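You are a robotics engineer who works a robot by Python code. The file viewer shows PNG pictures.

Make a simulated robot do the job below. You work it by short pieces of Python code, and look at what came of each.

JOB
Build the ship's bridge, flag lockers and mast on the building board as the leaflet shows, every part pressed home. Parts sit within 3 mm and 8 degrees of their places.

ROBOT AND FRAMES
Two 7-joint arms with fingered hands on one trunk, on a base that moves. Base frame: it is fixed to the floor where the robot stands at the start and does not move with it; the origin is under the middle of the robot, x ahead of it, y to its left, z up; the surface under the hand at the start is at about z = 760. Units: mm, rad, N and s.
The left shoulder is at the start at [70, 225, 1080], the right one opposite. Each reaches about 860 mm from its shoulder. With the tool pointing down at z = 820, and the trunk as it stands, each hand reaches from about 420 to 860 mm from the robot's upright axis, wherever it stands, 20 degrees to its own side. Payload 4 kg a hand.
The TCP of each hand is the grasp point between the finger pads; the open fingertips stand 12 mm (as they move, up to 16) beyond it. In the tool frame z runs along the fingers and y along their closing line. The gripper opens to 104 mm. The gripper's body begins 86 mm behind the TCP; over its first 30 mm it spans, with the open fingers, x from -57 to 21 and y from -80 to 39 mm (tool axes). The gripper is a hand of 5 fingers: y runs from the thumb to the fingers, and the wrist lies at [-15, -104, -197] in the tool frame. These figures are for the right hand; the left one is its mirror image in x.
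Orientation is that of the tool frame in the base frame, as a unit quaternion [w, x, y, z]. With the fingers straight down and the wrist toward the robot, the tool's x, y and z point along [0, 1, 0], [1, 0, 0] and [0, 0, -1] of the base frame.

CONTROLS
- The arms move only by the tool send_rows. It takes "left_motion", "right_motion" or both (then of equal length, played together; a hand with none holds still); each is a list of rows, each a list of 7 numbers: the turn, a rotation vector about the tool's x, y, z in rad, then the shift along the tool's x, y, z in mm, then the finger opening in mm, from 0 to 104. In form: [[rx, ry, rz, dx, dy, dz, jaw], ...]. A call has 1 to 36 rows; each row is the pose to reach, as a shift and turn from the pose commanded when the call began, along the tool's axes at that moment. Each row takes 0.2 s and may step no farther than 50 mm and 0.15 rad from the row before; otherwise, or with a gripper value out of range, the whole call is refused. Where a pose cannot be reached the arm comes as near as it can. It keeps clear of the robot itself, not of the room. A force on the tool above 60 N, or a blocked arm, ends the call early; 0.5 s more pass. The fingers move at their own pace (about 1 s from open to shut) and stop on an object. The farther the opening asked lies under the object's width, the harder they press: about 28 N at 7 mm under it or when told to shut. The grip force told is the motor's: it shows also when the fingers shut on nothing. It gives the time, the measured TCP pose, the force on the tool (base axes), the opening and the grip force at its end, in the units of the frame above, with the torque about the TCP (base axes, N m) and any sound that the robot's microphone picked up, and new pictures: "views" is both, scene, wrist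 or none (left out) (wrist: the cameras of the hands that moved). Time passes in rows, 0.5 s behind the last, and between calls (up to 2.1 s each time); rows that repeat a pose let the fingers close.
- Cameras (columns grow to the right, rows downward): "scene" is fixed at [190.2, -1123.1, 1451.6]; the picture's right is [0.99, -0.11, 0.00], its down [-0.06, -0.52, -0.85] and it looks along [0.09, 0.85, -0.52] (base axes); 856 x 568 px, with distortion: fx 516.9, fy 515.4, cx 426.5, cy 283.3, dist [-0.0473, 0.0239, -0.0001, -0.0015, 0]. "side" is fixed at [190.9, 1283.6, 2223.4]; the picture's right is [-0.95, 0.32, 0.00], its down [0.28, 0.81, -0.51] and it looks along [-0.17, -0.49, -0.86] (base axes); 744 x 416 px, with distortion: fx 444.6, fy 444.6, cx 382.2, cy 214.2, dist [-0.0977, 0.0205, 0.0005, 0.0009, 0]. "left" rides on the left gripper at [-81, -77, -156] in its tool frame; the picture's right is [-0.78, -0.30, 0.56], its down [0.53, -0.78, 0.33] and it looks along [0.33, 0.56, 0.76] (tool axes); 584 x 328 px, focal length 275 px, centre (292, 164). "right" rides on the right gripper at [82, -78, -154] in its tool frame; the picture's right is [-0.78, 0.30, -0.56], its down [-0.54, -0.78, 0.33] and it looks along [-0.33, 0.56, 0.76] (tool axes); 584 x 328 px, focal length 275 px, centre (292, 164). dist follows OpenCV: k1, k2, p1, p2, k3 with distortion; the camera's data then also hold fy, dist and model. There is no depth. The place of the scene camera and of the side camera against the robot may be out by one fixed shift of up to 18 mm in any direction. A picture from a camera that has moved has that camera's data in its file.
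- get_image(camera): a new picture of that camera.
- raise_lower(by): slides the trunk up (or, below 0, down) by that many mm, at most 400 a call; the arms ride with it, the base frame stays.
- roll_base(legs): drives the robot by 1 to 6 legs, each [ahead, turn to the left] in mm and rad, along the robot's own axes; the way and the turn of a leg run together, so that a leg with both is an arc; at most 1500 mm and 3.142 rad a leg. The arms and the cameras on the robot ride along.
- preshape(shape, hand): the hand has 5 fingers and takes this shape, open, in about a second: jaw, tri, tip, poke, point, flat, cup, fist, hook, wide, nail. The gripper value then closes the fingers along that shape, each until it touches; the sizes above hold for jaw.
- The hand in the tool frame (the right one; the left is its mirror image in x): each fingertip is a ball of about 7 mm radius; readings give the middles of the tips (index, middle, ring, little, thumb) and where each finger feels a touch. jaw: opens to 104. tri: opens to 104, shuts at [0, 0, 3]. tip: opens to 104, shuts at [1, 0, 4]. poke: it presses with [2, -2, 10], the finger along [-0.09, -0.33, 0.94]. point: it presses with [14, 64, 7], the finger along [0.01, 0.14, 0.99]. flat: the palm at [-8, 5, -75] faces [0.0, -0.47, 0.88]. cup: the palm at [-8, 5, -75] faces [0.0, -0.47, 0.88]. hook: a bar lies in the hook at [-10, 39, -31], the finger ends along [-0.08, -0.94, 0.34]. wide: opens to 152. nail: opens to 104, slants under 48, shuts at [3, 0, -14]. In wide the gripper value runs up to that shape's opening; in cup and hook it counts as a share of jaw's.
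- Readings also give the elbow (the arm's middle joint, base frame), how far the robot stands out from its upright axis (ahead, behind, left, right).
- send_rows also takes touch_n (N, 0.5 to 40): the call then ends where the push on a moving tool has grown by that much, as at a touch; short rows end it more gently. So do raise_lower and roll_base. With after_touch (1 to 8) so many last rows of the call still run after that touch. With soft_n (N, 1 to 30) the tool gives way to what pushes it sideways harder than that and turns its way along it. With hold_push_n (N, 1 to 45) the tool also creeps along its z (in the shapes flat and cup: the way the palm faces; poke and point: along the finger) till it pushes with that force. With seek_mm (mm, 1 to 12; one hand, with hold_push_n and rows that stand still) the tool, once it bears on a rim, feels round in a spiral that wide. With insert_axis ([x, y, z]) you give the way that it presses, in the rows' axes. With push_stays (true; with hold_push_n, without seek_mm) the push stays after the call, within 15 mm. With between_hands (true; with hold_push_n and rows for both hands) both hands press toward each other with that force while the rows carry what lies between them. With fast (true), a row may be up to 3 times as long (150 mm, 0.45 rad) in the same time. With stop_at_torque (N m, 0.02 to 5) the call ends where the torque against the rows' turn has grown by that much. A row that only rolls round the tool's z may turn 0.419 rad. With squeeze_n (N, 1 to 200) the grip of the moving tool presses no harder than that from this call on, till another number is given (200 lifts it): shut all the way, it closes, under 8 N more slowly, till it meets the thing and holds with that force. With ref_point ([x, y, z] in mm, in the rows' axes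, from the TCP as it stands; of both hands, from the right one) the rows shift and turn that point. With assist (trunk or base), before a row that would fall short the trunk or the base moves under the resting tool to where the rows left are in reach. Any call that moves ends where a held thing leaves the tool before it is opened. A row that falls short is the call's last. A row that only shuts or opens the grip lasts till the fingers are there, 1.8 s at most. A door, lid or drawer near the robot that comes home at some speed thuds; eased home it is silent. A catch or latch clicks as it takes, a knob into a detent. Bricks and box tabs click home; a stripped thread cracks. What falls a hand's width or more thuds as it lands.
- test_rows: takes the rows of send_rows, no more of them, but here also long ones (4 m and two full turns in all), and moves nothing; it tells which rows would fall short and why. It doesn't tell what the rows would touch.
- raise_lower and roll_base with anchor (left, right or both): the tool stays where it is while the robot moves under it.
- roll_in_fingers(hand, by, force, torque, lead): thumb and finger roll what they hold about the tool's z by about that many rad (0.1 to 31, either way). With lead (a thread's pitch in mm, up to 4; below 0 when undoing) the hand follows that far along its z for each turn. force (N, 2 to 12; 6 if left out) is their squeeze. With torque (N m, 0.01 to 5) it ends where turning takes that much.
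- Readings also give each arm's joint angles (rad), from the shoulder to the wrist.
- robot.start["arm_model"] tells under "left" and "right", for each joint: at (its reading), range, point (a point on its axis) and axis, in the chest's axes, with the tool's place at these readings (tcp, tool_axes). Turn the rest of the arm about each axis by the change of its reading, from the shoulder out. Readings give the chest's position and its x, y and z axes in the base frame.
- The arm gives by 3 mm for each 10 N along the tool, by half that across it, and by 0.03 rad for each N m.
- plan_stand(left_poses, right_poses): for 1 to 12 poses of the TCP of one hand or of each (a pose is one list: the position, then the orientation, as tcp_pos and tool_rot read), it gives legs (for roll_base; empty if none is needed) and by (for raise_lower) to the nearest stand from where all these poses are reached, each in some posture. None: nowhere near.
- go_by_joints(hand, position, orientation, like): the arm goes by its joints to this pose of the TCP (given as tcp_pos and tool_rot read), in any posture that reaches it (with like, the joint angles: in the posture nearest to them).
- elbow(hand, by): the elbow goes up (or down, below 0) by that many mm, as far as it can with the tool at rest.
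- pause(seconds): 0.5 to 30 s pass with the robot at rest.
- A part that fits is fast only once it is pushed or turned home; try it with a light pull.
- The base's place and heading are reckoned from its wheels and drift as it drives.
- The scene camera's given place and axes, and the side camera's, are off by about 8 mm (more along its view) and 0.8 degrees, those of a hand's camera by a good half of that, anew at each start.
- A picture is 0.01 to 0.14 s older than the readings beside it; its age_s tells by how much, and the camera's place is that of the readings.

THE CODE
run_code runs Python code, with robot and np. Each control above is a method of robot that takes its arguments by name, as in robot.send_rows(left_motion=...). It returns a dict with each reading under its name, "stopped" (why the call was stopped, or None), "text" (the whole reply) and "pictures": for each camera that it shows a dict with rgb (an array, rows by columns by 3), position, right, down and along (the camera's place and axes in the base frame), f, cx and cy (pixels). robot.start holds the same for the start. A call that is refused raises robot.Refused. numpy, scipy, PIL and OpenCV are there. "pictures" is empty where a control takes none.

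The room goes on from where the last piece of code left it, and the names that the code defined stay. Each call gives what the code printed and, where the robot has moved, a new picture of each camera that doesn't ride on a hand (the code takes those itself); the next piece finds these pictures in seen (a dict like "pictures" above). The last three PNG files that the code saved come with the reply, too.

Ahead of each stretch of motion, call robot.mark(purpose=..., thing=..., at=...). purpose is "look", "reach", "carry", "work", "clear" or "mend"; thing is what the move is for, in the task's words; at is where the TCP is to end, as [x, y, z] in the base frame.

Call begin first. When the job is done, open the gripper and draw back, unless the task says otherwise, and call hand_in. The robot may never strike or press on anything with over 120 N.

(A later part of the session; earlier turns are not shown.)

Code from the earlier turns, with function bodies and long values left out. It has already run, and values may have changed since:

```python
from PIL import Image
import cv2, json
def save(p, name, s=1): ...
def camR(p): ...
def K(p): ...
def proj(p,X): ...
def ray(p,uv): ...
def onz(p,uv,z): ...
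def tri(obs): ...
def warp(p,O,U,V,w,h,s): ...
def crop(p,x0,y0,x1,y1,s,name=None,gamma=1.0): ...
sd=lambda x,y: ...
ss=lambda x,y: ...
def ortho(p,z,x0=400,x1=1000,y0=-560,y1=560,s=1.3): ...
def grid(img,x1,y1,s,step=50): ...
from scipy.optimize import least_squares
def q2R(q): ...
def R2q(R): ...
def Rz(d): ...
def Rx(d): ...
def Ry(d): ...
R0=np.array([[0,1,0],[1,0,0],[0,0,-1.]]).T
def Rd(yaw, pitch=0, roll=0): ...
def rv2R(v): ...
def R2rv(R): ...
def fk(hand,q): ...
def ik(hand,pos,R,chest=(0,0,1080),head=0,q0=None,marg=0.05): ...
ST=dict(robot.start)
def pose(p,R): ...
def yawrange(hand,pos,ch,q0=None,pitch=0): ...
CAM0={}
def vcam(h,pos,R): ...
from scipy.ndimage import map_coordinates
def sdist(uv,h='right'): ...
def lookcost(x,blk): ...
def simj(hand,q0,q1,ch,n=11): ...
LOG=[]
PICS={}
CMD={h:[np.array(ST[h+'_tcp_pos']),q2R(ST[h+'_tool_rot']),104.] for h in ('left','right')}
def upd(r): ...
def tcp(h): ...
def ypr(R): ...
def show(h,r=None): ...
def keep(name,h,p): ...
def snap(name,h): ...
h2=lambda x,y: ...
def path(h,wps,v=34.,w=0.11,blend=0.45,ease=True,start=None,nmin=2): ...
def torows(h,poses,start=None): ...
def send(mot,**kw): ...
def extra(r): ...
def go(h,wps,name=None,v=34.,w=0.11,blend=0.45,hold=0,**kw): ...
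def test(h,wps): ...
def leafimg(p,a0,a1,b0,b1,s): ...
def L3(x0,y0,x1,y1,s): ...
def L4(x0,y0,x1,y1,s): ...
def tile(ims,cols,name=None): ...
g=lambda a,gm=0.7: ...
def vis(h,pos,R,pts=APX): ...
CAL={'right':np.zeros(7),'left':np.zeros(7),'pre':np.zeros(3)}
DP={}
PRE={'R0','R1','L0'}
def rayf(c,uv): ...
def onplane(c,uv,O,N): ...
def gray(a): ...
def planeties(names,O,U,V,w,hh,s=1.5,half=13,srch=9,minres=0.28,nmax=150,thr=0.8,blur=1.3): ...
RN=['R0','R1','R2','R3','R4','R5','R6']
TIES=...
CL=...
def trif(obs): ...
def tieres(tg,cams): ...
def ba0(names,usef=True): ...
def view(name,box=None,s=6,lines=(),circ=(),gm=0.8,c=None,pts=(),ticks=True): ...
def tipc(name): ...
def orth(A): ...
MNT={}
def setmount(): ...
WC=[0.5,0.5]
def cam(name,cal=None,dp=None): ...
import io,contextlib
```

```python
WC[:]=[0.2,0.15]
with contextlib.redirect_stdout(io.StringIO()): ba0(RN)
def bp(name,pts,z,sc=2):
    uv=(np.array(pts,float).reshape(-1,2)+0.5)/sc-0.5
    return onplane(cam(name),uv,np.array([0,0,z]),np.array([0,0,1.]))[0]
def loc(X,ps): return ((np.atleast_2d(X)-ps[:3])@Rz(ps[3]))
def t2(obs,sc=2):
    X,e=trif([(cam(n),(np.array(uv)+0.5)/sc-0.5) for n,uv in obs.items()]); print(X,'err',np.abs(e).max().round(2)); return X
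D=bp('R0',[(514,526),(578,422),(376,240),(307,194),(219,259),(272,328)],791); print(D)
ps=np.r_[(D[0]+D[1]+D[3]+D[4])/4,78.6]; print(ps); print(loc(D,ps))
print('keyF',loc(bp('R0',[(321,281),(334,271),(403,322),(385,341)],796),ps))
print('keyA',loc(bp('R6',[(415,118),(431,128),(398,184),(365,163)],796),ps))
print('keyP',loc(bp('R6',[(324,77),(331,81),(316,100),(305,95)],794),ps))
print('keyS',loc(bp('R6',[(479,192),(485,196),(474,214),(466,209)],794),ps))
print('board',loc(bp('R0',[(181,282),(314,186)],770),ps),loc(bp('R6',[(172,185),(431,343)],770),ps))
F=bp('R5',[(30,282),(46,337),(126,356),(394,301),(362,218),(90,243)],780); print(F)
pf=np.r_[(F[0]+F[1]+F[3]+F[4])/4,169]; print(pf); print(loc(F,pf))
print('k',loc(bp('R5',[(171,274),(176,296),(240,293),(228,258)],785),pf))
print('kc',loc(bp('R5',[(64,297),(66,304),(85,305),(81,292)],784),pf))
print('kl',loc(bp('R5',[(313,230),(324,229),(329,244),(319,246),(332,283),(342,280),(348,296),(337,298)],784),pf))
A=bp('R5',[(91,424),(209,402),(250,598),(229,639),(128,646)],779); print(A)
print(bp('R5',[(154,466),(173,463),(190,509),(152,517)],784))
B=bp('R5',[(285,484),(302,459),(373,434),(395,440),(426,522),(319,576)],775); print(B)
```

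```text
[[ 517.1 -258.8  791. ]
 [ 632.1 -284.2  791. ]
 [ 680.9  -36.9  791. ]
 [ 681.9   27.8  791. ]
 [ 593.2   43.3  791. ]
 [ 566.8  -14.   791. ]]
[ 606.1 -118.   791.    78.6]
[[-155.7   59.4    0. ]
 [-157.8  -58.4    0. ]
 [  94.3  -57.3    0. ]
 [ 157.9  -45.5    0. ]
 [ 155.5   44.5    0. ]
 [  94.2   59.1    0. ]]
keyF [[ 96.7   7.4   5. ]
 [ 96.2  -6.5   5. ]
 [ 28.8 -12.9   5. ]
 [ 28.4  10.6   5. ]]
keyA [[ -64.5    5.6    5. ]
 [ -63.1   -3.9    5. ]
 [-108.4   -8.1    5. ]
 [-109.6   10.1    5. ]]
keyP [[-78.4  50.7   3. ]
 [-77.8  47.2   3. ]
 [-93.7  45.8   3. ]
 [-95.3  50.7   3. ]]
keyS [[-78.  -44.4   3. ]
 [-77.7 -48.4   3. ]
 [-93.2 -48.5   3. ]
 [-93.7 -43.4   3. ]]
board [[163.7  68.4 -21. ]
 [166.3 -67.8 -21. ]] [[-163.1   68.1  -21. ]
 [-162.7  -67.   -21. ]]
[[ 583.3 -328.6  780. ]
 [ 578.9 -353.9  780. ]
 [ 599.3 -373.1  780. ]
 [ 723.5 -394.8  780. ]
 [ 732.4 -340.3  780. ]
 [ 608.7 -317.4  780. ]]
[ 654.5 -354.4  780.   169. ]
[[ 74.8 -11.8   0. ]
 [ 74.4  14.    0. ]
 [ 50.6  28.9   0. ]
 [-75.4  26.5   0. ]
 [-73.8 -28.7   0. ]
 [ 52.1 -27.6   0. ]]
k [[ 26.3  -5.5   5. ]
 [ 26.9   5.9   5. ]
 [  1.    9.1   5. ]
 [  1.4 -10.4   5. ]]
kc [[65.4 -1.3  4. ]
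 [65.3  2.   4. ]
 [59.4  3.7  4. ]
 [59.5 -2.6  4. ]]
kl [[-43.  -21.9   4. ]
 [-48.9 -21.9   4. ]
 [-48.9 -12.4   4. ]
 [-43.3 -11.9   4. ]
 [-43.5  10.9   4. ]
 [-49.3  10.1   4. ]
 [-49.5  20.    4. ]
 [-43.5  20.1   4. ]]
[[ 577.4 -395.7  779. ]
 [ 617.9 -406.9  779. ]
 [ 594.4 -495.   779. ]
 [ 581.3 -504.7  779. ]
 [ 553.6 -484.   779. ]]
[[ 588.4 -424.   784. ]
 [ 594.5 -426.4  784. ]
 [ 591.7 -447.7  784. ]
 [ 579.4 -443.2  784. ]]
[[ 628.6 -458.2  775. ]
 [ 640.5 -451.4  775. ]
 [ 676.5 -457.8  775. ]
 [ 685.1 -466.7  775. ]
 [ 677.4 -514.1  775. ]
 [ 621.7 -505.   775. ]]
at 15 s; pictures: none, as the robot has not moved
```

```python
S={}; SP={}   # shape params and prior sd
def par(**k):
    for a,v in k.items():
        v=v if isinstance(v,tuple) else (v,3.); S[a]=float(v[0]); SP[a]=(float(v[0]),v[1])
def poly(nm,pts,z):
    n=len(pts); return {f'{nm}{i}':(np.r_[pts[i],z],np.r_[pts[(i+1)%n],z]) for i in range(n)}
def sym(prof): return [(x,y) for x,y in prof]+[(x,-y) for x,y in prof[::-1]]
def trap(nm,xc,yc,l,a,b,z): return poly(nm,[(xc-l/2,yc+a/2),(xc+l/2,yc+b/2),(xc+l/2,yc-b/2),(xc-l/2,yc-a/2)],z)
SHAPE={}; INST={}; EOBS={}
# every part has its origin on its top face
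par(dL=313,dW=117,dxm=94,dWb=90,kFx=62.5,kFl=68,kFa=23.5,kFb=14,kFh=5,kAx=-86.5,kAl=45,kAa=18,kAb=9.5,kAh=5,kBx=-86,kBy=47.5,kBl=16,kBa=5,kBb=3.7,kBh=3.5)
SHAPE['deck']=lambda s:{**poly('t',sym([(-s['dL']/2,s['dW']/2),(s['dxm'],s['dW']/2),(s['dL']/2,s['dWb']/2)]),0),
  **trap('F',s['kFx'],0,s['kFl'],s['kFa'],s['kFb'],s['kFh']),**trap('A',s['kAx'],0,s['kAl'],s['kAa'],s['kAb'],s['kAh']),
  **trap('P',s['kBx'],s['kBy'],s['kBl'],s['kBa'],s['kBb'],s['kBh']),**trap('S',s['kBx'],-s['kBy'],s['kBl'],s['kBa'],s['kBb'],s['kBh'])}
par(fL=149,fW=56,fxm=51,fWb=26,kTx=14,kTl=25.5,kTa=19.5,kTb=11.5,kTh=5,kCx=62.4,kCl=6,kCa=6.3,kCb=3.5,kCh=4)
SHAPE['fdh']=lambda s:{**poly('t',sym([(-s['fL']/2,s['fW']/2),(s['fxm'],s['fW']/2),(s['fL']/2,s['fWb']/2)]),0),
  **trap('T',s['kTx'],0,s['kTl'],s['kTa'],s['kTb'],s['kTh']),**trap('C',s['kCx'],0,s['kCl'],s['kCa'],s['kCb'],s['kCh'])}
par(aL=102,aW=42,axm=-40,aWb=20,kUx=15,kUl=21,kUa=13,kUb=6.7,kUh=5)
SHAPE['adh']=lambda s:{**poly('t',sym([(-s['aL']/2,s['aWb']/2),(s['axm'],s['aW']/2),(s['aL']/2,s['aW']/2)]),0),**trap('U',s['kUx'],0,s['kUl'],s['kUa'],s['kUb'],s['kUh'])}
def inst(nm,shape,x,y,z,yaw,frame='base',tilt=(0,0),sd=(5,5,5,5,0.01,0.01)):
    INST[nm]=dict(shape=shape,p=np.array([x,y,z,yaw,*tilt],float),frame=frame,sd=np.array(sd,float)); INST[nm]['p0']=INST[nm]['p'].copy()
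def IR(p): return Rz(p[3])@Ry(p[4])@Rx(p[5])
def itf(nm,pic=None,p=None):
    I=INST[nm]; p=I['p'] if p is None else p; R=IR(p); t=p[:3]
    if I['frame']=='base': return t,R
    # held: pose in a frame that is the tool frame turned upright (x along tool y, z against tool z)
    if pic is None: tp_,tR_=tcp(I['frame'])
    else: tp_,tR_=toolof(pic)
    U=tR_@R0.T; return tp_+U@t,U@R
def toolof(c):
    h=c['hand']; k=c.get('cal',CAL[h]); A=rv2R(-k[:3]/1000)@camR(c); pos=c['position']-A.T@k[3:6]
    Rt=A.T@MNT[h][1]; return pos-Rt@MNT[h][0],Rt
def edges(nm,c=None,s=None,p=None):
    t,R=itf(nm,c,p); return {k:(R@a+t,R@b+t) for k,(a,b) in SHAPE[INST[nm]['shape']](s or S).items()}
MASK={}
def find(pic,nm,only=None,skip=(),rng=2.5,step=1.2,minc=6,trim=1.3,usemask=True,excl=None):
    c=cam(pic); img=c['rgb'].astype(np.float32); out={}
    for k,(a,b) in edges(nm,c).items():
        if only and not any(k.startswith(o) for o in only): continue
        if any(k.startswith(o) for o in skip): continue
        if min((a-c['position'])@c['along'],(b-c['position'])@c['along'])<30: continue
        A,B=proj(c,[a,b]); L=np.linalg.norm(B-A)
        if L<2*trim+0.3: continue
        d=(B-A)/L; n=np.array([-d[1],d[0]]); m=int(min(max((L-2*trim)/step,1),40))
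        ts=np.linspace(trim,L-trim,m) if m>1 else np.array([L/2]); pts=A+ts[:,None]*d
        ok=(pts[:,0]>3)&(pts[:,0]<580)&(pts[:,1]>3)&(pts[:,1]<324)
        if pic in MASK: ok&=map_coordinates(MASK[pic],[pts[:,1],pts[:,0]],order=0,mode='nearest')==0
        elif usemask: ok&=sdist(pts,c['hand'])>0
        if excl is not None: ok&=~excl(pts)
        pts=pts[ok]
        if not len(pts): continue
        o=np.arange(-rng-0.6,rng+0.61,0.1); pr=0
        for e in (-0.6,0,0.6):
            X=pts[:,None,:]+o[None,:,None]*n+e*d
            pr=pr+cv2.remap(img,X[...,0].astype(np.float32),X[...,1].astype(np.float32),cv2.INTER_CUBIC)/3
        G=np.linalg.norm(pr[:,10:]-pr[:,:-10],axis=2); oo=o[5:-5]
        from scipy.ndimage import gaussian_filter1d
        G=gaussian_filter1d(G,2,axis=1,mode='nearest')
        pk=np.zeros_like(G); pk[:,1:-1]=(G[:,1:-1]>=G[:,2:])&(G[:,1:-1]>G[:,:-2])
        sc=G*pk*np.exp(-0.5*(oo/(rng*0.8))**2); j=sc.argmax(1); good=sc.max(1)>minc
        if good.any(): out[k]=(pts+oo[j][:,None]*n)[good]
    EOBS[(pic,nm)]=out; return out
def eres(pic,nm,c,s,p):
    E=edges(nm,c,s,p); r=[]
    for k,uv in EOBS[(pic,nm)].items():
        A,B=proj(c,E[k]); d=B-A; d/=np.linalg.norm(d)+1e-9
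        r.append(((uv-A)@np.array([-d[1],d[0]]))/np.sqrt(1+len(uv)/8))
    return np.concatenate(r) if r else np.zeros(0)
CP={'right':(np.zeros(7),np.diag(1/np.array([8,8,8,5,5,5,.3]))),'left':(np.zeros(7),np.diag(1/np.array([8,8,8,5,5,5,.3])))}
PTS={}  # free tie points: name -> {pic:(u,v)}
CONS=[] # extra residuals: functions of (s,poses,cams)
def solve(insts,shapes=(),pics=(),cals=(),ties=(),pre=False,keys=None,verbose=True,cons=(),pts=()):
    keys=keys or [k for k in EOBS if k[1] in insts or (cals and PICS[k[0]]['hand'] in cals and INST[k[1]]['frame']=='base')]
    blocks=[('i',n,INST[n]['p']) for n in insts]+[('s',n,[S[n]]) for n in shapes]+[('d',n,DP.get(n,np.zeros(6))) for n in pics]+[('c',n,CAL[n]) for n in cals]+[('t',n,TIES[n]['p']) for n in ties]+([('c','pre',CAL['pre'])] if pre else [])
    x0=np.concatenate([b[2] for b in blocks]); ix=np.r_[0,np.cumsum([len(b[2]) for b in blocks])]
    names={k[0] for k in keys}|{n for t in ties for o in TIES[t]['T'] for n in o}|{n for k in pts for n in PTS[k]}|set(pics)
    cache={}
    def un(x):
        s=dict(S); ps={n:I['p'] for n,I in INST.items()}; dp=dict(DP); cal=dict(CAL); pri=[]
        for (t,n,_),a,b in zip(blocks,ix,ix[1:]):
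            v=x[a:b]
            if t=='i': ps[n]=v; pri.append((v-INST[n]['p0'])/INST[n]['sd'])
            if t=='s': s[n]=v[0]; pri.append((v-SP[n][0])/SP[n][1])
            if t=='d': dp[n]=v; pri.append(v/np.array([.7,.7,.7,.35,.35,.35]))
            if t=='c': cal[n]=v; pri.append(v/np.array([3,3,4]) if n=='pre' else CP[n][1]@(v-CP[n][0]))
            if t=='t': TIES[n]['p']=v; pri.append(v/np.array(TIES[n].get('sd',[50,50,30])))
        return s,ps,dp,cal,pri
    def memo(k,key,fn):
        if k not in cache: cache[k]={}
        if key not in cache[k]:
            if len(cache[k])>150: cache[k].clear()
            cache[k][key]=fn()
        return cache[k][key]
    rob=lambda r:np.sign(r)*np.sqrt(4*np.log1p(r*r/4))
    def f(x):
        s,ps,dp,cal,pri=un(x); ck={n:(cal[PICS[n]['hand']].tobytes(),dp.get(n,np.zeros(6)).tobytes(),cal['pre'].tobytes() if n in PRE else 0) for n in names}
        def mk(n):
            c=cam(n,cal,dp); c['cal']=cal[c['hand']].copy(); return c
        cams={n:memo(('c',n),ck[n],lambda:mk(n)) for n in names}; sk=tuple(s[n] for n in shapes)
        r=[memo(k,(ck[k[0]],sk,ps[k[1]].tobytes()),lambda:rob(eres(*k,cams[k[0]],s,ps[k[1]])/0.18)) for k in keys]
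        r+=[memo(t,(tuple(ck.values()),TIES[t]['p'].tobytes()),lambda:rob(tieres(TIES[t],cams)/0.2)) for t in ties]
        r+=[rob(trif([(cams[n],uv) for n,uv in PTS[k].items()])[1].ravel()/0.3) for k in pts]
        r+=[np.atleast_1d(cn(s,ps,cams)) for cn in cons]
        return np.concatenate(r+pri)
    sol=least_squares(lambda d:f(x0+d),np.zeros(len(x0)),method='trf',x_scale='jac',diff_step=None,max_nfev=25,ftol=1e-4)
    x=x0+sol.x; s,ps,dp,cal,_=un(x); S.update(s); DP.update(dp); CAL.update(cal)
    for n in insts: INST[n]['p']=ps[n].copy()
    cov=np.linalg.pinv(sol.jac.T@sol.jac); sd=np.sqrt(np.diag(cov))
    if verbose:
        ssx=''
        for (t,n,_),a,b in zip(blocks,ix,ix[1:]):
            if t=='s': ssx+=f'{n}={x[a]:.1f}({sd[a]:.1f}) '
            elif t!='d' or verbose>1: print(t,n,np.round(x[a:b],2).tolist(),'sd',np.round(sd[a:b],2).tolist())
        print(ssx)
        print('rms',{f'{k[0]}:{k[1]}':round(float(np.median(abs(eres(*k,cam(k[0]),S,INST[k[1]]['p'])))*1.48),2) for k in keys if len(EOBS[k]) and k[1] in insts})
    return cov,blocks,ix
def ov(pic,nms,s=None,pad=8,box=None,gm=0.8,showpts=True,extra=(),circ=(),size=740):
    c=cam(pic); L=[e for nm in nms for e in edges(nm,c).values()]+list(extra)
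    if box is None:
        uv=proj(c,np.array([e[:2] for e in L]).reshape(-1,3)); box=np.r_[np.maximum(uv.min(0)-pad,0),np.minimum(uv.max(0)+pad,[584,328])]
    s=s or max(1,min(14,int(size/max(box[2]-box[0],box[3]-box[1]))))
    pts=[u for nm in nms for v in EOBS.get((pic,nm),{}).values() for u in v] if showpts else []
    return view(pic,box,s,lines=L,pts=pts,gm=gm,circ=circ)
inst('deck','deck',606.1,-118,791,78.6,sd=(5,5,5,5,.1,.1)); inst('fdh0','fdh',654.5,-354.4,780,169.3); inst('adh0','adh',584.5,-451,779,75)
OB=[('R0','deck'),('R1','deck'),('R5','deck'),('R6','deck'),('R5','fdh0'),('R6','fdh0'),('R1','fdh0'),('R5','adh0'),('R6','adh0')]
sh=[k for k in S]
for it,rg in enumerate([3.5,2,1.5]):
    for k in OB: find(*k,rng=rg)
    solve(['deck','fdh0','adh0'],sh,RN,['right'],['leaf'],True,verbose=2*(it==2))
Image.fromarray(ov('R6',['deck','fdh0','adh0'],s=4)).save('a.png'); Image.fromarray(ov('R5',['deck','fdh0','adh0'],s=4,box=(0,0,280,328))).save('b.png')
```

```text
i deck [605.25, -118.08, 792.71, 78.96, -0.04, -0.02] sd [0.62, 0.56, 0.92, 0.08, 0.07, 0.07]
i fdh0 [654.15, -355.6, 782.54, 169.75, 0.0, -0.0] sd [0.48, 0.37, 0.92, 0.08, 0.01, 0.01]
i adh0 [584.15, -451.47, 780.97, 74.86, 0.0, -0.0] sd [0.45, 0.4, 1.04, 0.09, 0.01, 0.01]
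d R0 [-0.71, -0.55, 0.23, 0.12, 0.19, 0.18] sd [0.57, 0.54, 0.53, 0.31, 0.31, 0.29]
d R1 [0.67, 0.18, -0.11, -0.15, -0.2, -0.18] sd [0.51, 0.56, 0.48, 0.31, 0.3, 0.24]
d R2 [-0.55, -0.04, -0.14, 0.22, 0.06, 0.17] sd [0.56, 0.58, 0.44, 0.26, 0.28, 0.23]
d R3 [0.37, -0.19, 0.53, -0.11, -0.27, -0.06] sd [0.56, 0.59, 0.41, 0.24, 0.25, 0.21]
d R4 [0.09, 0.41, -0.04, -0.01, 0.35, -0.12] sd [0.61, 0.62, 0.54, 0.27, 0.28, 0.25]
d R5 [0.17, -0.02, -0.35, 0.17, -0.27, -0.07] sd [0.52, 0.56, 0.45, 0.27, 0.26, 0.21]
d R6 [0.06, 0.22, -0.09, -0.23, 0.15, 0.04] sd [0.58, 0.58, 0.51, 0.31, 0.32, 0.23]
c right [15.36, 0.64, 3.9, 7.7, 0.99, -3.48, 0.0] sd [0.72, 0.86, 1.16, 0.35, 0.54, 0.78, 0.2]
t leaf [-2.0, -0.38, 10.12] sd [1.52, 1.23, 0.85]
c pre [-1.89, -0.92, 1.15] sd [0.53, 0.82, 0.8]
dL=310.2(0.4) dW=116.4(0.2) dxm=95.0(0.6) dWb=88.3(0.3) kFx=62.0(0.1) kFl=67.9(0.2) kFa=24.2(0.1) kFb=13.7(0.2) kFh=5.6(0.1) kAx=-87.8(0.2) kAl=42.4(0.1) kAa=18.3(0.1) kAb=10.0(0.1) kAh=5.6(0.1) kBx=-87.0(1.3) kBy=47.0(0.1) kBl=16.3(2.7) kBa=4.7(0.1) kBb=2.2(0.4) kBh=4.1(0.2) fL=148.8(0.3) fW=56.1(0.1) fxm=51.5(0.2) fWb=25.2(0.2) kTx=14.2(0.1) kTl=24.0(0.1) kTa=20.1(0.2) kTb=11.1(0.2) kTh=5.5(0.1) kCx=62.1(0.1) kCl=5.3(0.1) kCa=5.3(0.2) kCb=3.1(0.2) kCh=4.4(0.2) aL=103.1(0.2) aW=42.0(0.1) axm=-39.9(0.2) aWb=22.6(0.4) kUx=16.0(0.1) kUl=19.9(0.1) kUa=11.8(0.1) kUb=6.4(0.1) kUh=4.3(0.5) 
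rms {'R0:deck': 0.02, 'R1:deck': 0.06, 'R5:deck': 0.09, 'R6:deck': 0.07, 'R5:fdh0': 0.06, 'R6:fdh0': 0.06, 'R1:fdh0': 0.06, 'R5:adh0': 0.06, 'R6:adh0': 0.03}
Traceback (most recent call last):
  File "code22", line 131, in <module>
    Image.fromarray(ov('R6',['deck','fdh0','adh0'],s=4)).save('a.png'); Image.fromarray(ov('R5',['deck','fdh0','adh0'],s=4,box=(0,0,280,328))).save('b.png')
                    ~~^^^^^^^^^^^^^^^^^^^^^^^^^^^^^^^^^
  File "code22", line 124, in ov
    return view(pic,box,s,lines=L,pts=pts,gm=gm,circ=circ)
  File "code18", line 4, in view
    c=c or cam(name); x0,y0,x1,y1=[int(v) for v in (box or (0,0,c['rgb'].shape[1],c['rgb'].shape[0]))]
                                                    ^^^^^^^^^^^^^^^^^^^^^^^^^^^^^^^^^^^^^^^^^^^^^^^^
ValueError: The truth value of an array with more than one element is ambiguous. Use a.any() or a.all()
at 15 s; pictures: none, as the robot has not moved
```

```python
_view=view
def view(name,box=None,*a,**k): return _view(name,None if box is None else tuple(box),*a,**k)
def out(im,n='a.png'): Image.fromarray(im).save(n)
out(ov('R6',['deck','fdh0','adh0'],s=4,box=(0,0,330,328),showpts=False)); out(ov('R5',['deck','fdh0','adh0'],s=4,box=(0,0,280,328),showpts=False),'b.png')
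out(ov('R0',['deck'],s=5,showpts=False,pad=22),'c.png')
```

```text
at 15 s; pictures: a.png, b.png, c.png
```

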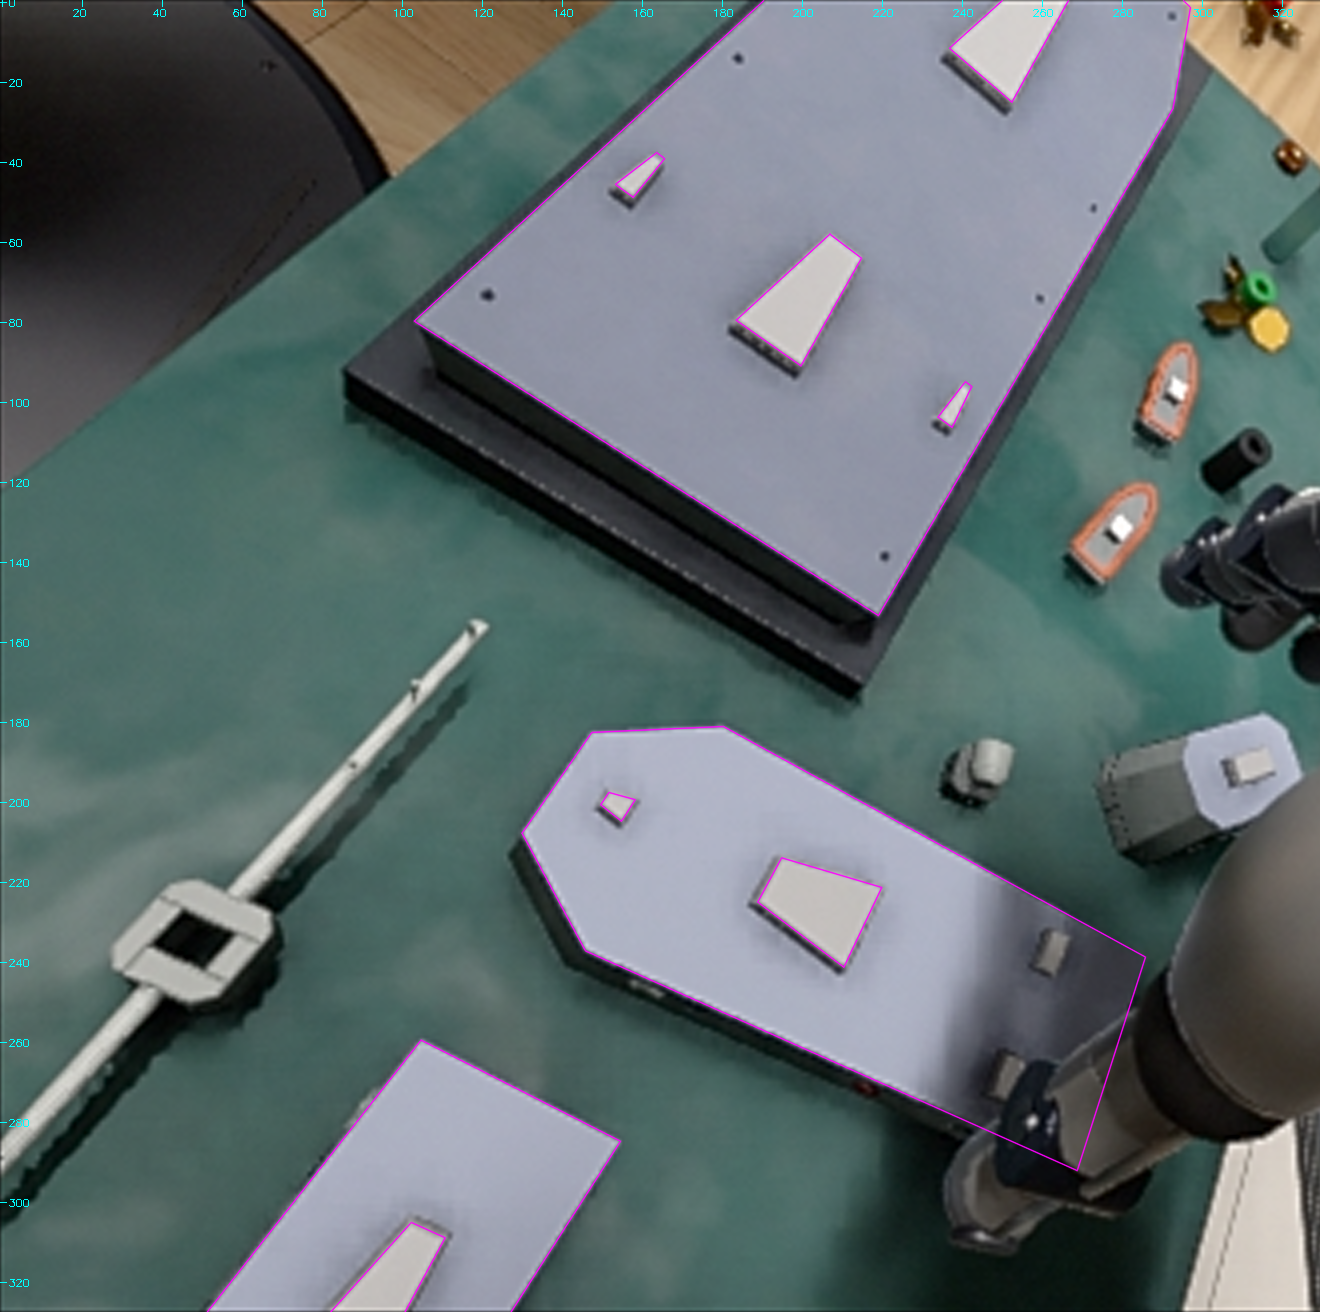

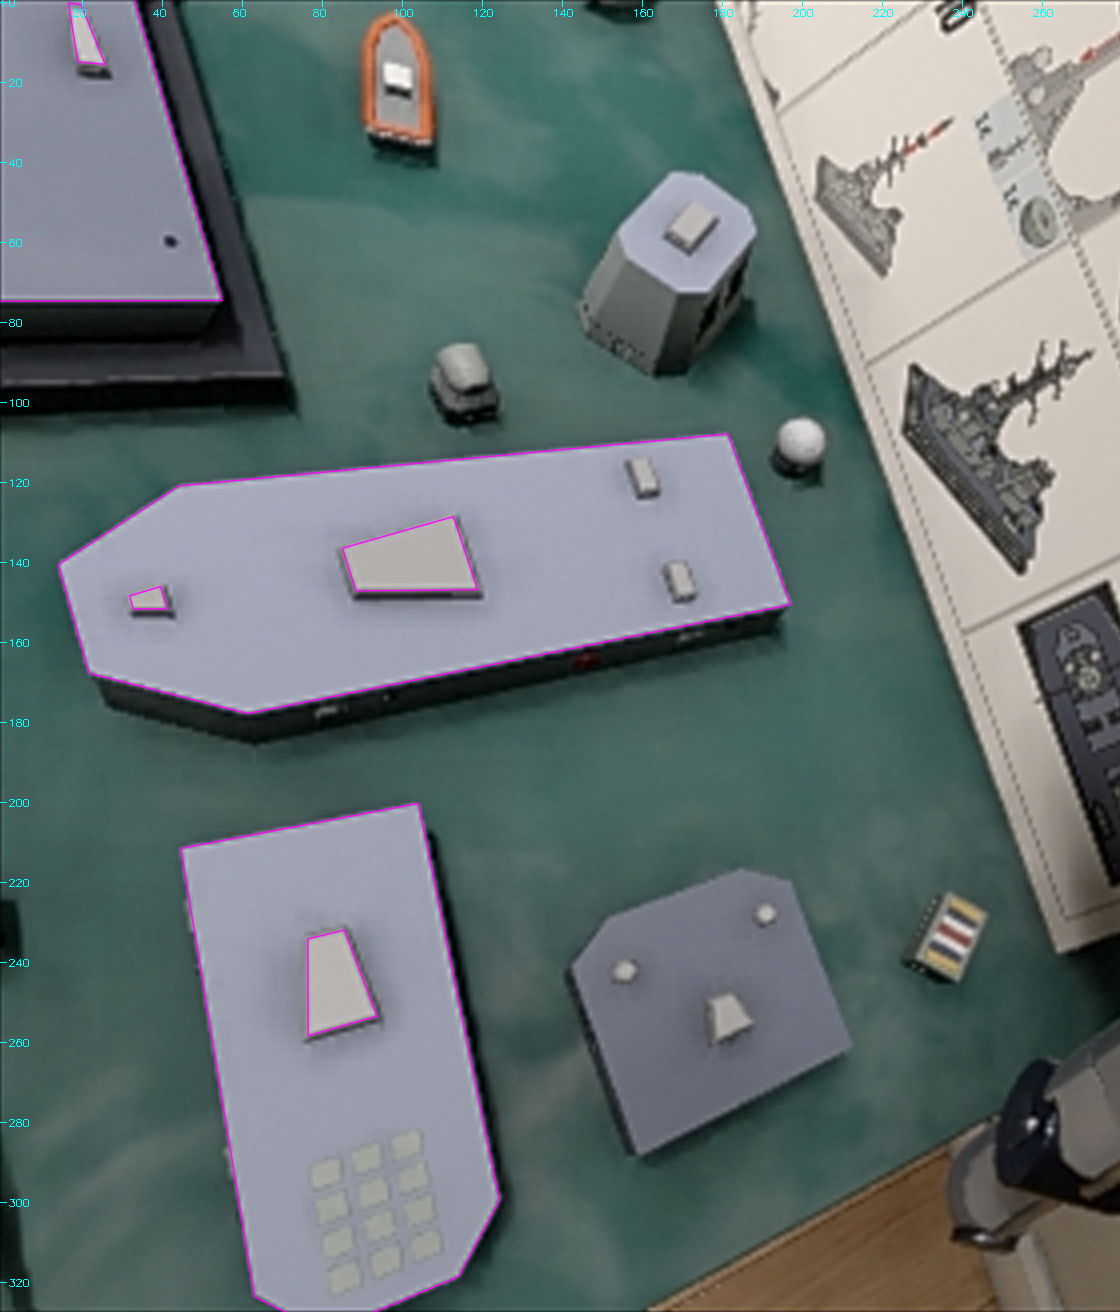

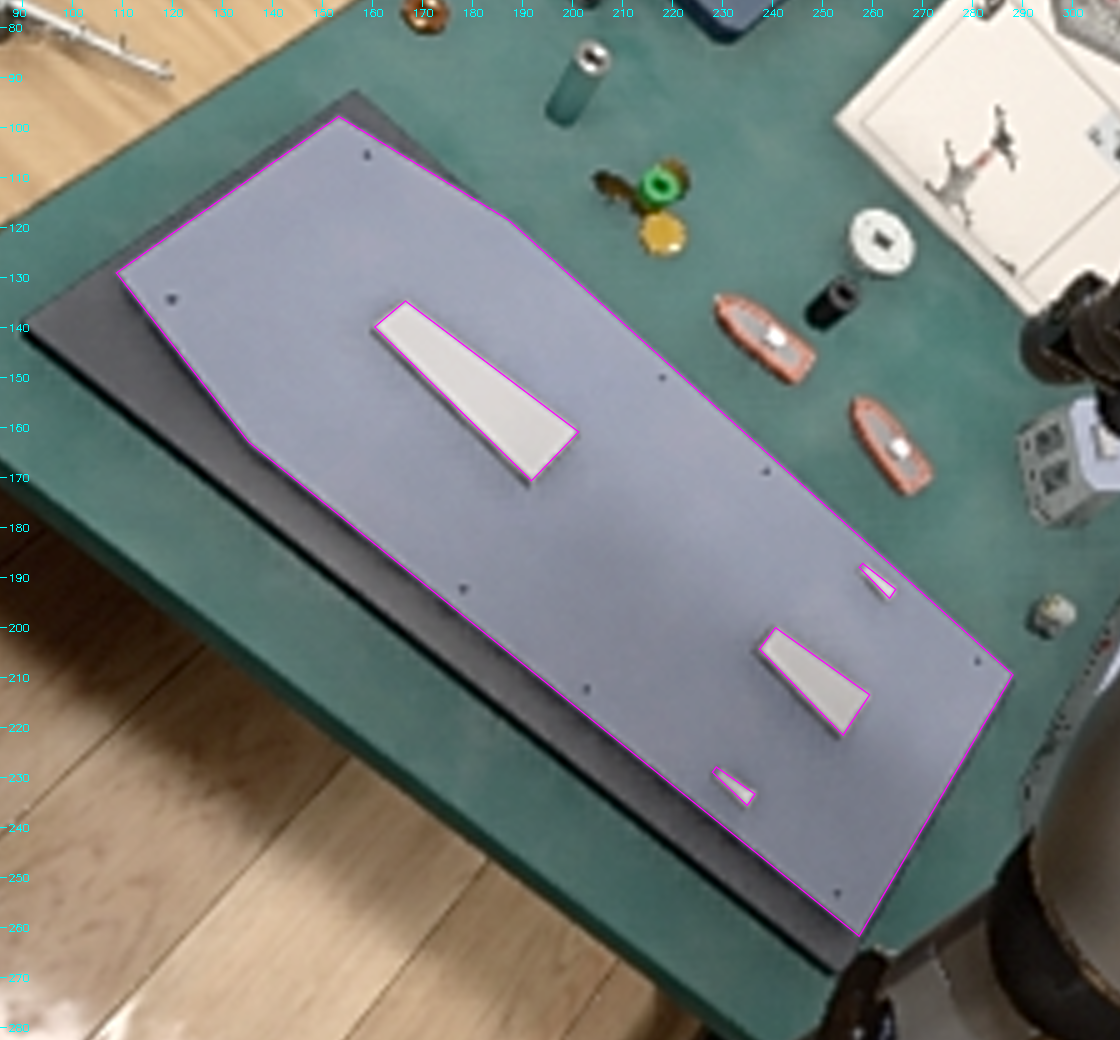

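```python
def t1(obs,show=True):
    X,e=trif([(cam(n),np.array(uv,float)) for n,uv in obs.items()])
    if show: print(X,'err',np.abs(e).max().round(2))
    return X
def around(pic,X,r=22,s=None,size=370,**k):
    c=cam(pic); u=proj(c,X)[0]; d=(np.array(X)-c['position'])@c['along']; rp=max(r*c['f']/d,6)
    s=s or max(1,int(size/(2*rp))); rp=size/2/s
    im=view(pic,(round(u[0]-rp),round(u[1]-rp),round(u[0]-rp)+int(2*rp),round(u[1]-rp)+int(2*rp)),s,**k); cv2.putText(im,pic,(size-50,size-20),0,0.5,(255,255,255),1); return im
X=t1({'R5':(115.5,91),'R6':(247,190)}); print(loc(X,INST['fdh0']['p']))
tile([around(n,X-[0,0,5],18) for n in ['R0','R1','R5','R6']]+[around(n,[742,-277,780],35) for n in ['R0','R1','R5','R6']],4,'a.png')
print('board bottom corner'); t1({'R5':(72.5,100.5),'R6':(214,175)})
print('fdh bottom'); t1({'R5':(26,175),'R6':(127.5,213)}); t1({'R5':(63.5,185),'R6':(141,241)})
print('leaflet BL',t1({'R0':h2(506,199),'R1':h2(303,335),'R2':h2(207,439)}))
tile([around(n,[712,-195,765],30) for n in ['R0','R1','R5','R6']]+[around(n,[720,-130,765],30) for n in ['R0','R1','R2','R6']],4,'b.png')
```

```text
[ 676.9 -301.8  778.3] err 0.32
[[-12.8 -57.   -4.2]]
board bottom corner
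[ 641.3 -292.2  759.9] err 0.91
fdh bottom
[ 578.7 -356.   765.9] err 0.2
[ 598.  -375.2  762.5] err 0.31
[ 833.6 -120.6  765.9] err 0.78
leaflet BL [ 833.6 -120.6  765.9]
at 15 s; pictures: a.png, b.png
```

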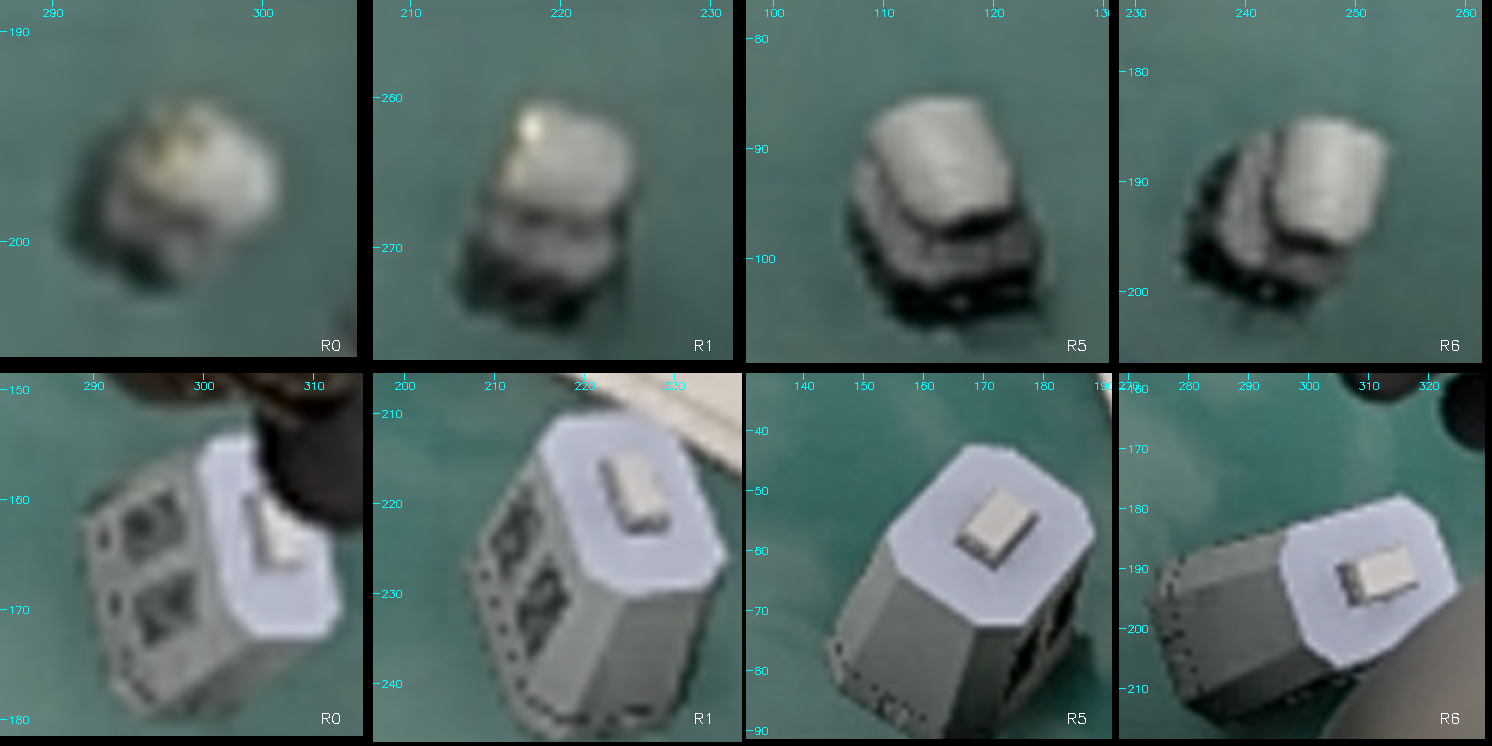

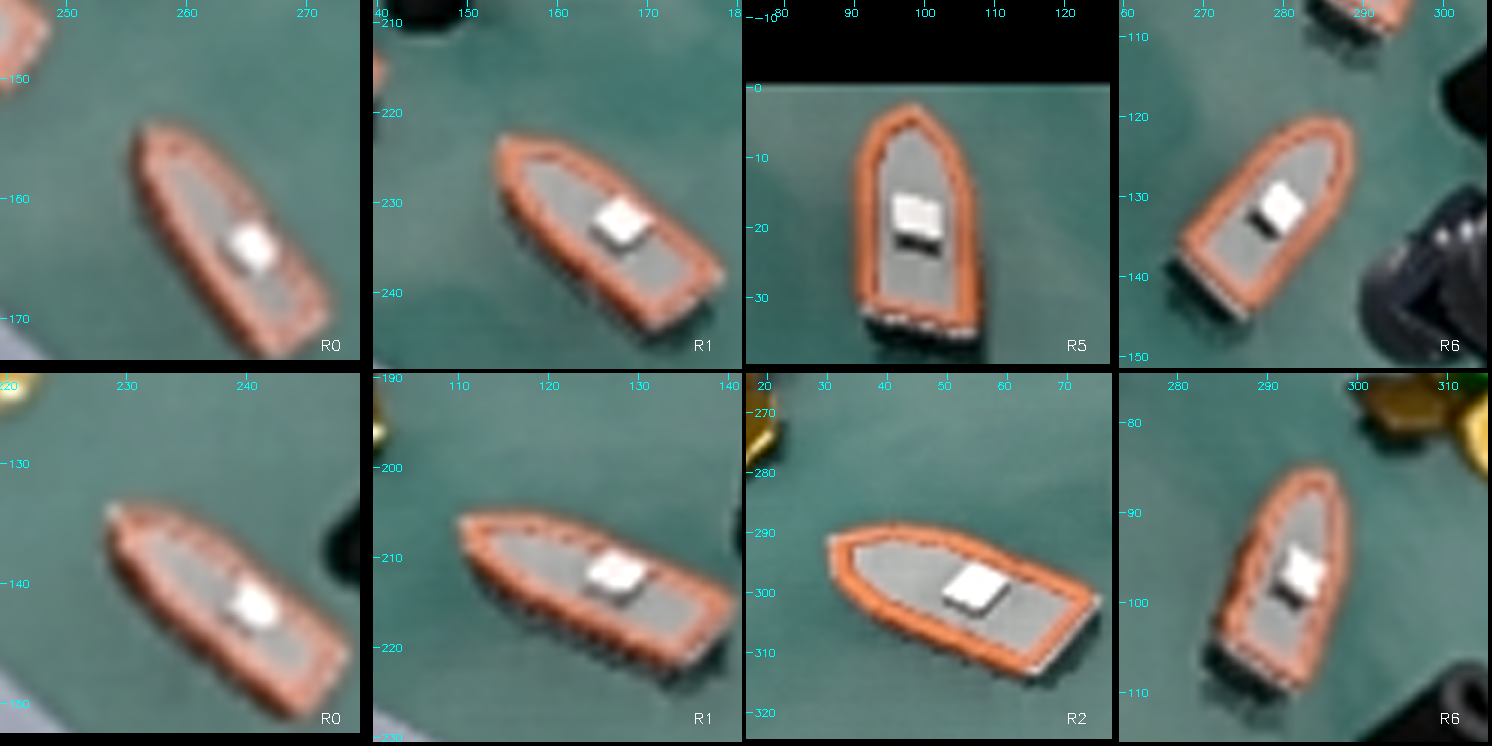

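```python
def sync(h,pic=None):
    CMD[h][:2]=list(toolof(cam(pic))) if pic else list(tcp(h))
def L2B(nm,v): t,R=itf(nm); return t+R@np.array(v,float)
sync('right','R6')
gp=L2B('fdh0',[5,0,-6.5]); gy=INST['fdh0']['p'][3]-90; print(gp,gy)
robot.mark(purpose='reach',thing='forward deckhouse',at=gp.tolist())
go('right',[(gp+[0,0,27],Rd(gy),65)],'R7',v=22)
print(ST['right_fingertips'])
out(view('R7',None,2.4,lines=list(edges('fdh0').values())+list(edges('deck').values()),circ=tipc('R7')))
```

```text
[ 649.2 -354.7  776. ] 79.74692035212306
right t 16.8 pos [ 650.7 -353.6  804.7] ypr [79.4  0.1 -0.1] F [0.0, 0.0, -1.0] M [-0.01, -0.01, 0.02] gap 61.6 grip 0.1 stopped None
   q [0.719, 1.018, -0.557, 1.473, 1.73, -1.494, -1.157] chest [139.8, -1.1, 1079.3]
  >> right joints allow a turn about the tool's z of: [3.665, -2.094]
[[6.1, 37.3, 4.0], [-10.2, 38.8, 4.3], [-26.8, 40.3, -0.2], [-41.9, 41.6, -12.0], [0.1, -36.3, 2.7]]
at 17 s; pictures: scene, side, a.png
```

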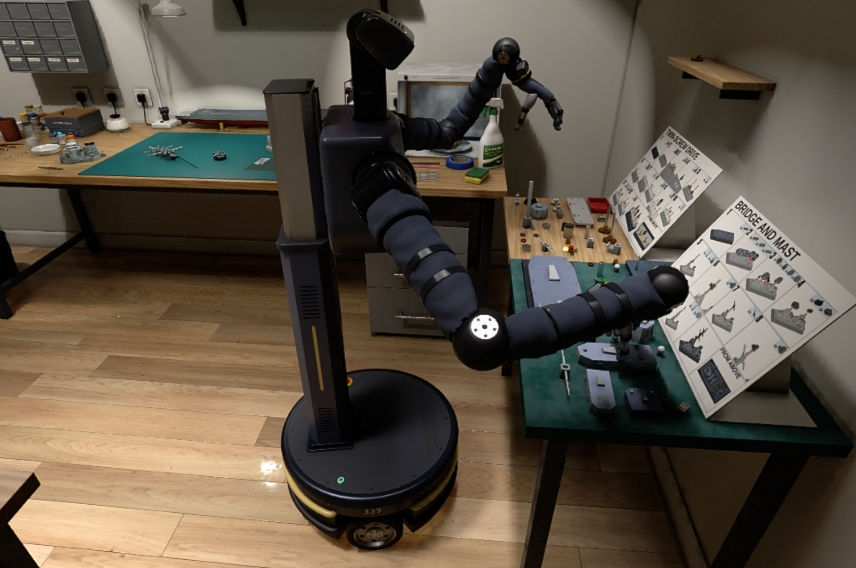

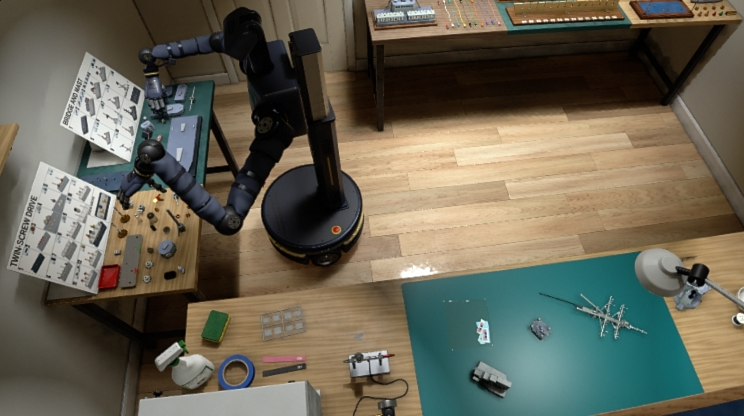

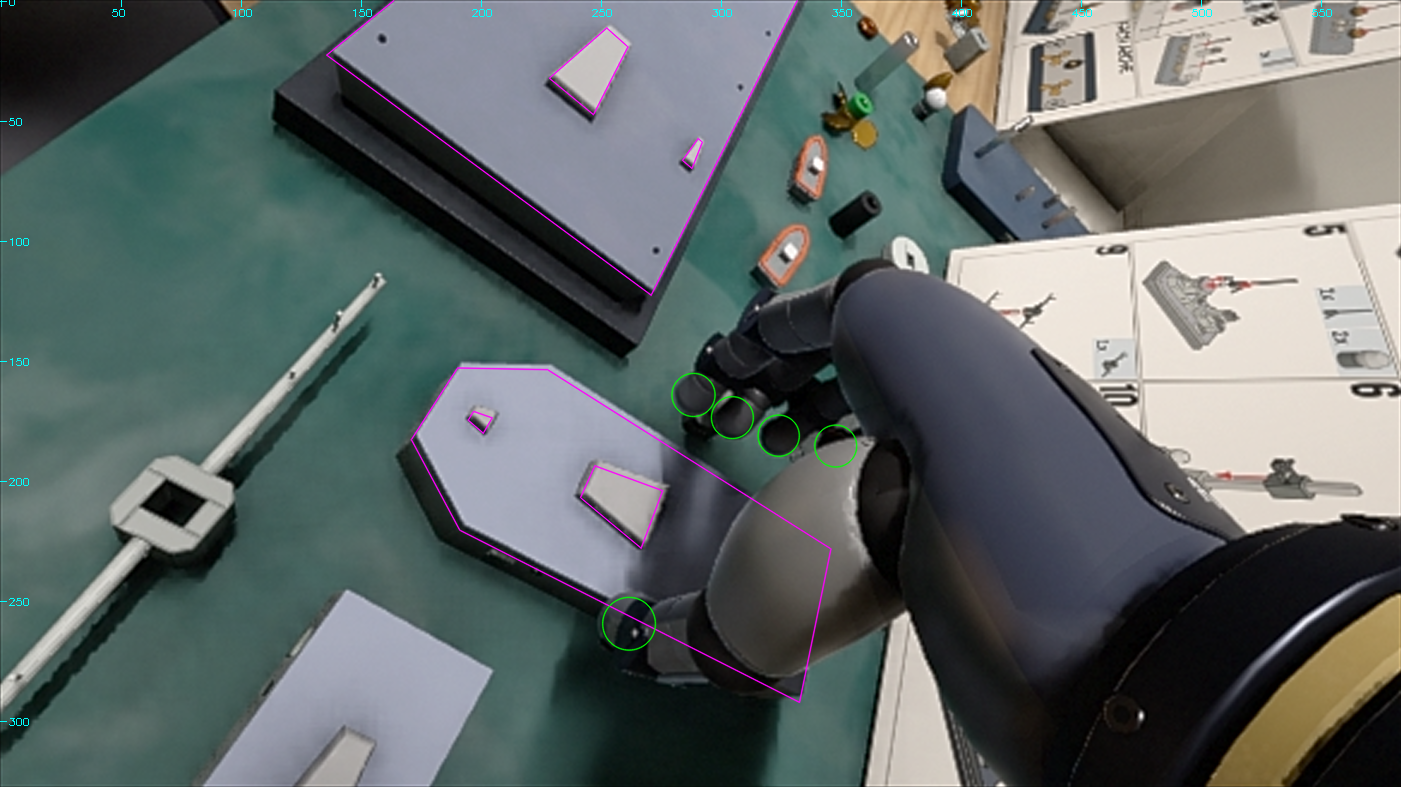

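```python
p=robot.get_image(camera='right')['pictures']['right']; print(p['position'],PICS['R7']['position'],p['age_s'],PICS['R7']['age_s'])
keep('R7b','right',p)
d=cv2.phaseCorrelate(gray(PICS['R7']['rgb'])[:,:270],gray(p['rgb'])[:,:270]); print(d)
print(np.abs(gray(PICS['R7']['rgb'])-gray(p['rgb']))[:,:270].mean())
out(np.clip(128+4*(gray(PICS['R7']['rgb'])-gray(p['rgb'])),0,255).astype(np.uint8).repeat(2,0).repeat(2,1))
def handmask(pic,grow=3):
    """mask of the hand from the finger readings: capsules from each tip back to the palm"""
    p=PICS[pic]; c=cam(pic); h=p['hand']; m=np.zeros((328,584),np.uint8); sx=1 if h=='right' else -1
    tp_,tR_=toolof(c)
    def ball(v,r):
        X=tp_+tR_@np.array(v); d=(X-c['position'])@c['along']
        if d>20:
            u=proj(c,X)[0]; cv2.circle(m,(int(u[0]),int(u[1])),int(r*c['f']/d+grow),1,-1)
    for i,t in enumerate(p['tips']):
        t=np.array(t); b=np.array([sx*[8,-11,-28,-45,-2][i],[22,22,20,18,-38][i],[-62,-62,-62,-62,-85][i]])
        for s in np.linspace(0,1,14): ball(t+(b-t)*s+np.array([0,(1 if i<4 else -1)*10*np.sin(np.pi*s),0]),8+(5 if i<4 else 10)*s)
    body=np.int32(np.array([(690,260),(720,215),(770,220),(840,255),(1030,440),(1168,420),(1168,656),(820,656),(750,500),(700,420)])/2)
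    if h=='left': body[:,0]=584-body[:,0]
    cv2.fillPoly(m,[body],1); MASK[pic]=m; return m
RN.append('R7b'); m=handmask('R7b')
for it,rg in enumerate([2.5,1.5]):
    for k in [('R7b','deck'),('R7b','fdh0'),('R7b','adh0')]: find(*k,rng=rg)
    solve(['deck','fdh0','adh0'],sh,RN,['right'],['leaf'],True,verbose=2*(it==1))
out(cv2.resize((PICS['R7b']['rgb']*(1-0.6*m[...,None])+60*m[...,None]*np.array([1,0,0])).astype(np.uint8),None,fx=2,fy=2),'b.png')
```

```text
[ 555.  -414.5  958.2] [ 555.  -414.5  958.2] 0.019 0.019
((0.001961421598650759, 0.004993225065305751), 0.9925520807038609)
3.228828
i deck [605.12, -118.29, 793.54, 78.97, -0.03, -0.01] sd [0.58, 0.5, 0.88, 0.08, 0.06, 0.06]
i fdh0 [653.82, -355.46, 783.6, 169.78, 0.0, -0.0] sd [0.43, 0.31, 0.88, 0.08, 0.01, 0.01]
i adh0 [584.02, -451.09, 781.19, 74.84, 0.0, 0.0] sd [0.4, 0.33, 0.94, 0.09, 0.01, 0.01]
d R0 [-0.73, -0.83, 0.57, 0.16, 0.02, 0.14] sd [0.57, 0.53, 0.53, 0.31, 0.3, 0.29]
d R1 [0.58, 0.01, -0.2, -0.18, -0.04, -0.2] sd [0.51, 0.56, 0.47, 0.31, 0.3, 0.24]
d R2 [-0.54, -0.28, -0.16, 0.3, -0.06, 0.2] sd [0.56, 0.58, 0.43, 0.26, 0.27, 0.23]
d R3 [0.46, -0.2, 0.48, -0.2, -0.31, 0.09] sd [0.56, 0.59, 0.41, 0.24, 0.25, 0.21]
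d R4 [0.17, 0.63, -0.11, -0.12, 0.47, -0.04] sd [0.6, 0.62, 0.54, 0.27, 0.28, 0.24]
d R5 [-0.03, 0.16, -0.55, 0.22, -0.12, 0.28] sd [0.5, 0.54, 0.42, 0.27, 0.25, 0.19]
d R6 [0.42, -0.21, -0.11, -0.24, 0.48, 0.47] sd [0.53, 0.53, 0.45, 0.24, 0.25, 0.2]
d R7b [-0.22, 0.73, 0.1, 0.07, -0.42, -0.98] sd [0.57, 0.61, 0.48, 0.25, 0.25, 0.23]
c right [15.49, 1.45, 3.82, 7.67, 0.89, -3.22, -0.19] sd [0.7, 0.81, 1.14, 0.33, 0.52, 0.73, 0.19]
t leaf [-1.13, 0.64, 10.7] sd [1.49, 1.2, 0.81]
c pre [-1.54, -1.48, 1.32] sd [0.51, 0.77, 0.77]
dL=309.5(0.4) dW=115.9(0.2) dxm=95.2(0.6) dWb=88.1(0.3) kFx=61.8(0.1) kFl=67.8(0.2) kFa=24.1(0.1) kFb=13.7(0.2) kFh=5.5(0.1) kAx=-87.7(0.2) kAl=42.2(0.1) kAa=18.1(0.1) kAb=9.9(0.1) kAh=5.6(0.1) kBx=-86.9(1.3) kBy=46.8(0.1) kBl=16.2(2.7) kBa=4.7(0.1) kBb=2.1(0.4) kBh=4.2(0.2) fL=148.3(0.2) fW=56.2(0.1) fxm=51.5(0.1) fWb=25.5(0.1) kTx=14.3(0.1) kTl=23.9(0.1) kTa=19.9(0.1) kTb=11.3(0.1) kTh=6.1(0.1) kCx=62.0(0.1) kCl=5.4(0.1) kCa=5.5(0.2) kCb=3.1(0.2) kCh=4.9(0.2) aL=103.0(0.2) aW=41.9(0.1) axm=-39.9(0.2) aWb=22.7(0.4) kUx=16.0(0.1) kUl=19.9(0.1) kUa=11.8(0.1) kUb=6.5(0.1) kUh=5.3(0.3) 
rms {'R0:deck': 0.03, 'R1:deck': 0.03, 'R5:deck': 0.1, 'R6:deck': 0.06, 'R5:fdh0': 0.08, 'R6:fdh0': 0.12, 'R1:fdh0': 0.08, 'R5:adh0': 0.08, 'R6:adh0': 0.05, 'R7b:deck': 0.08, 'R7b:fdh0': 0.24, 'R7b:adh0': 0.09}
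at 17 s; pictures: a.png, b.png
```

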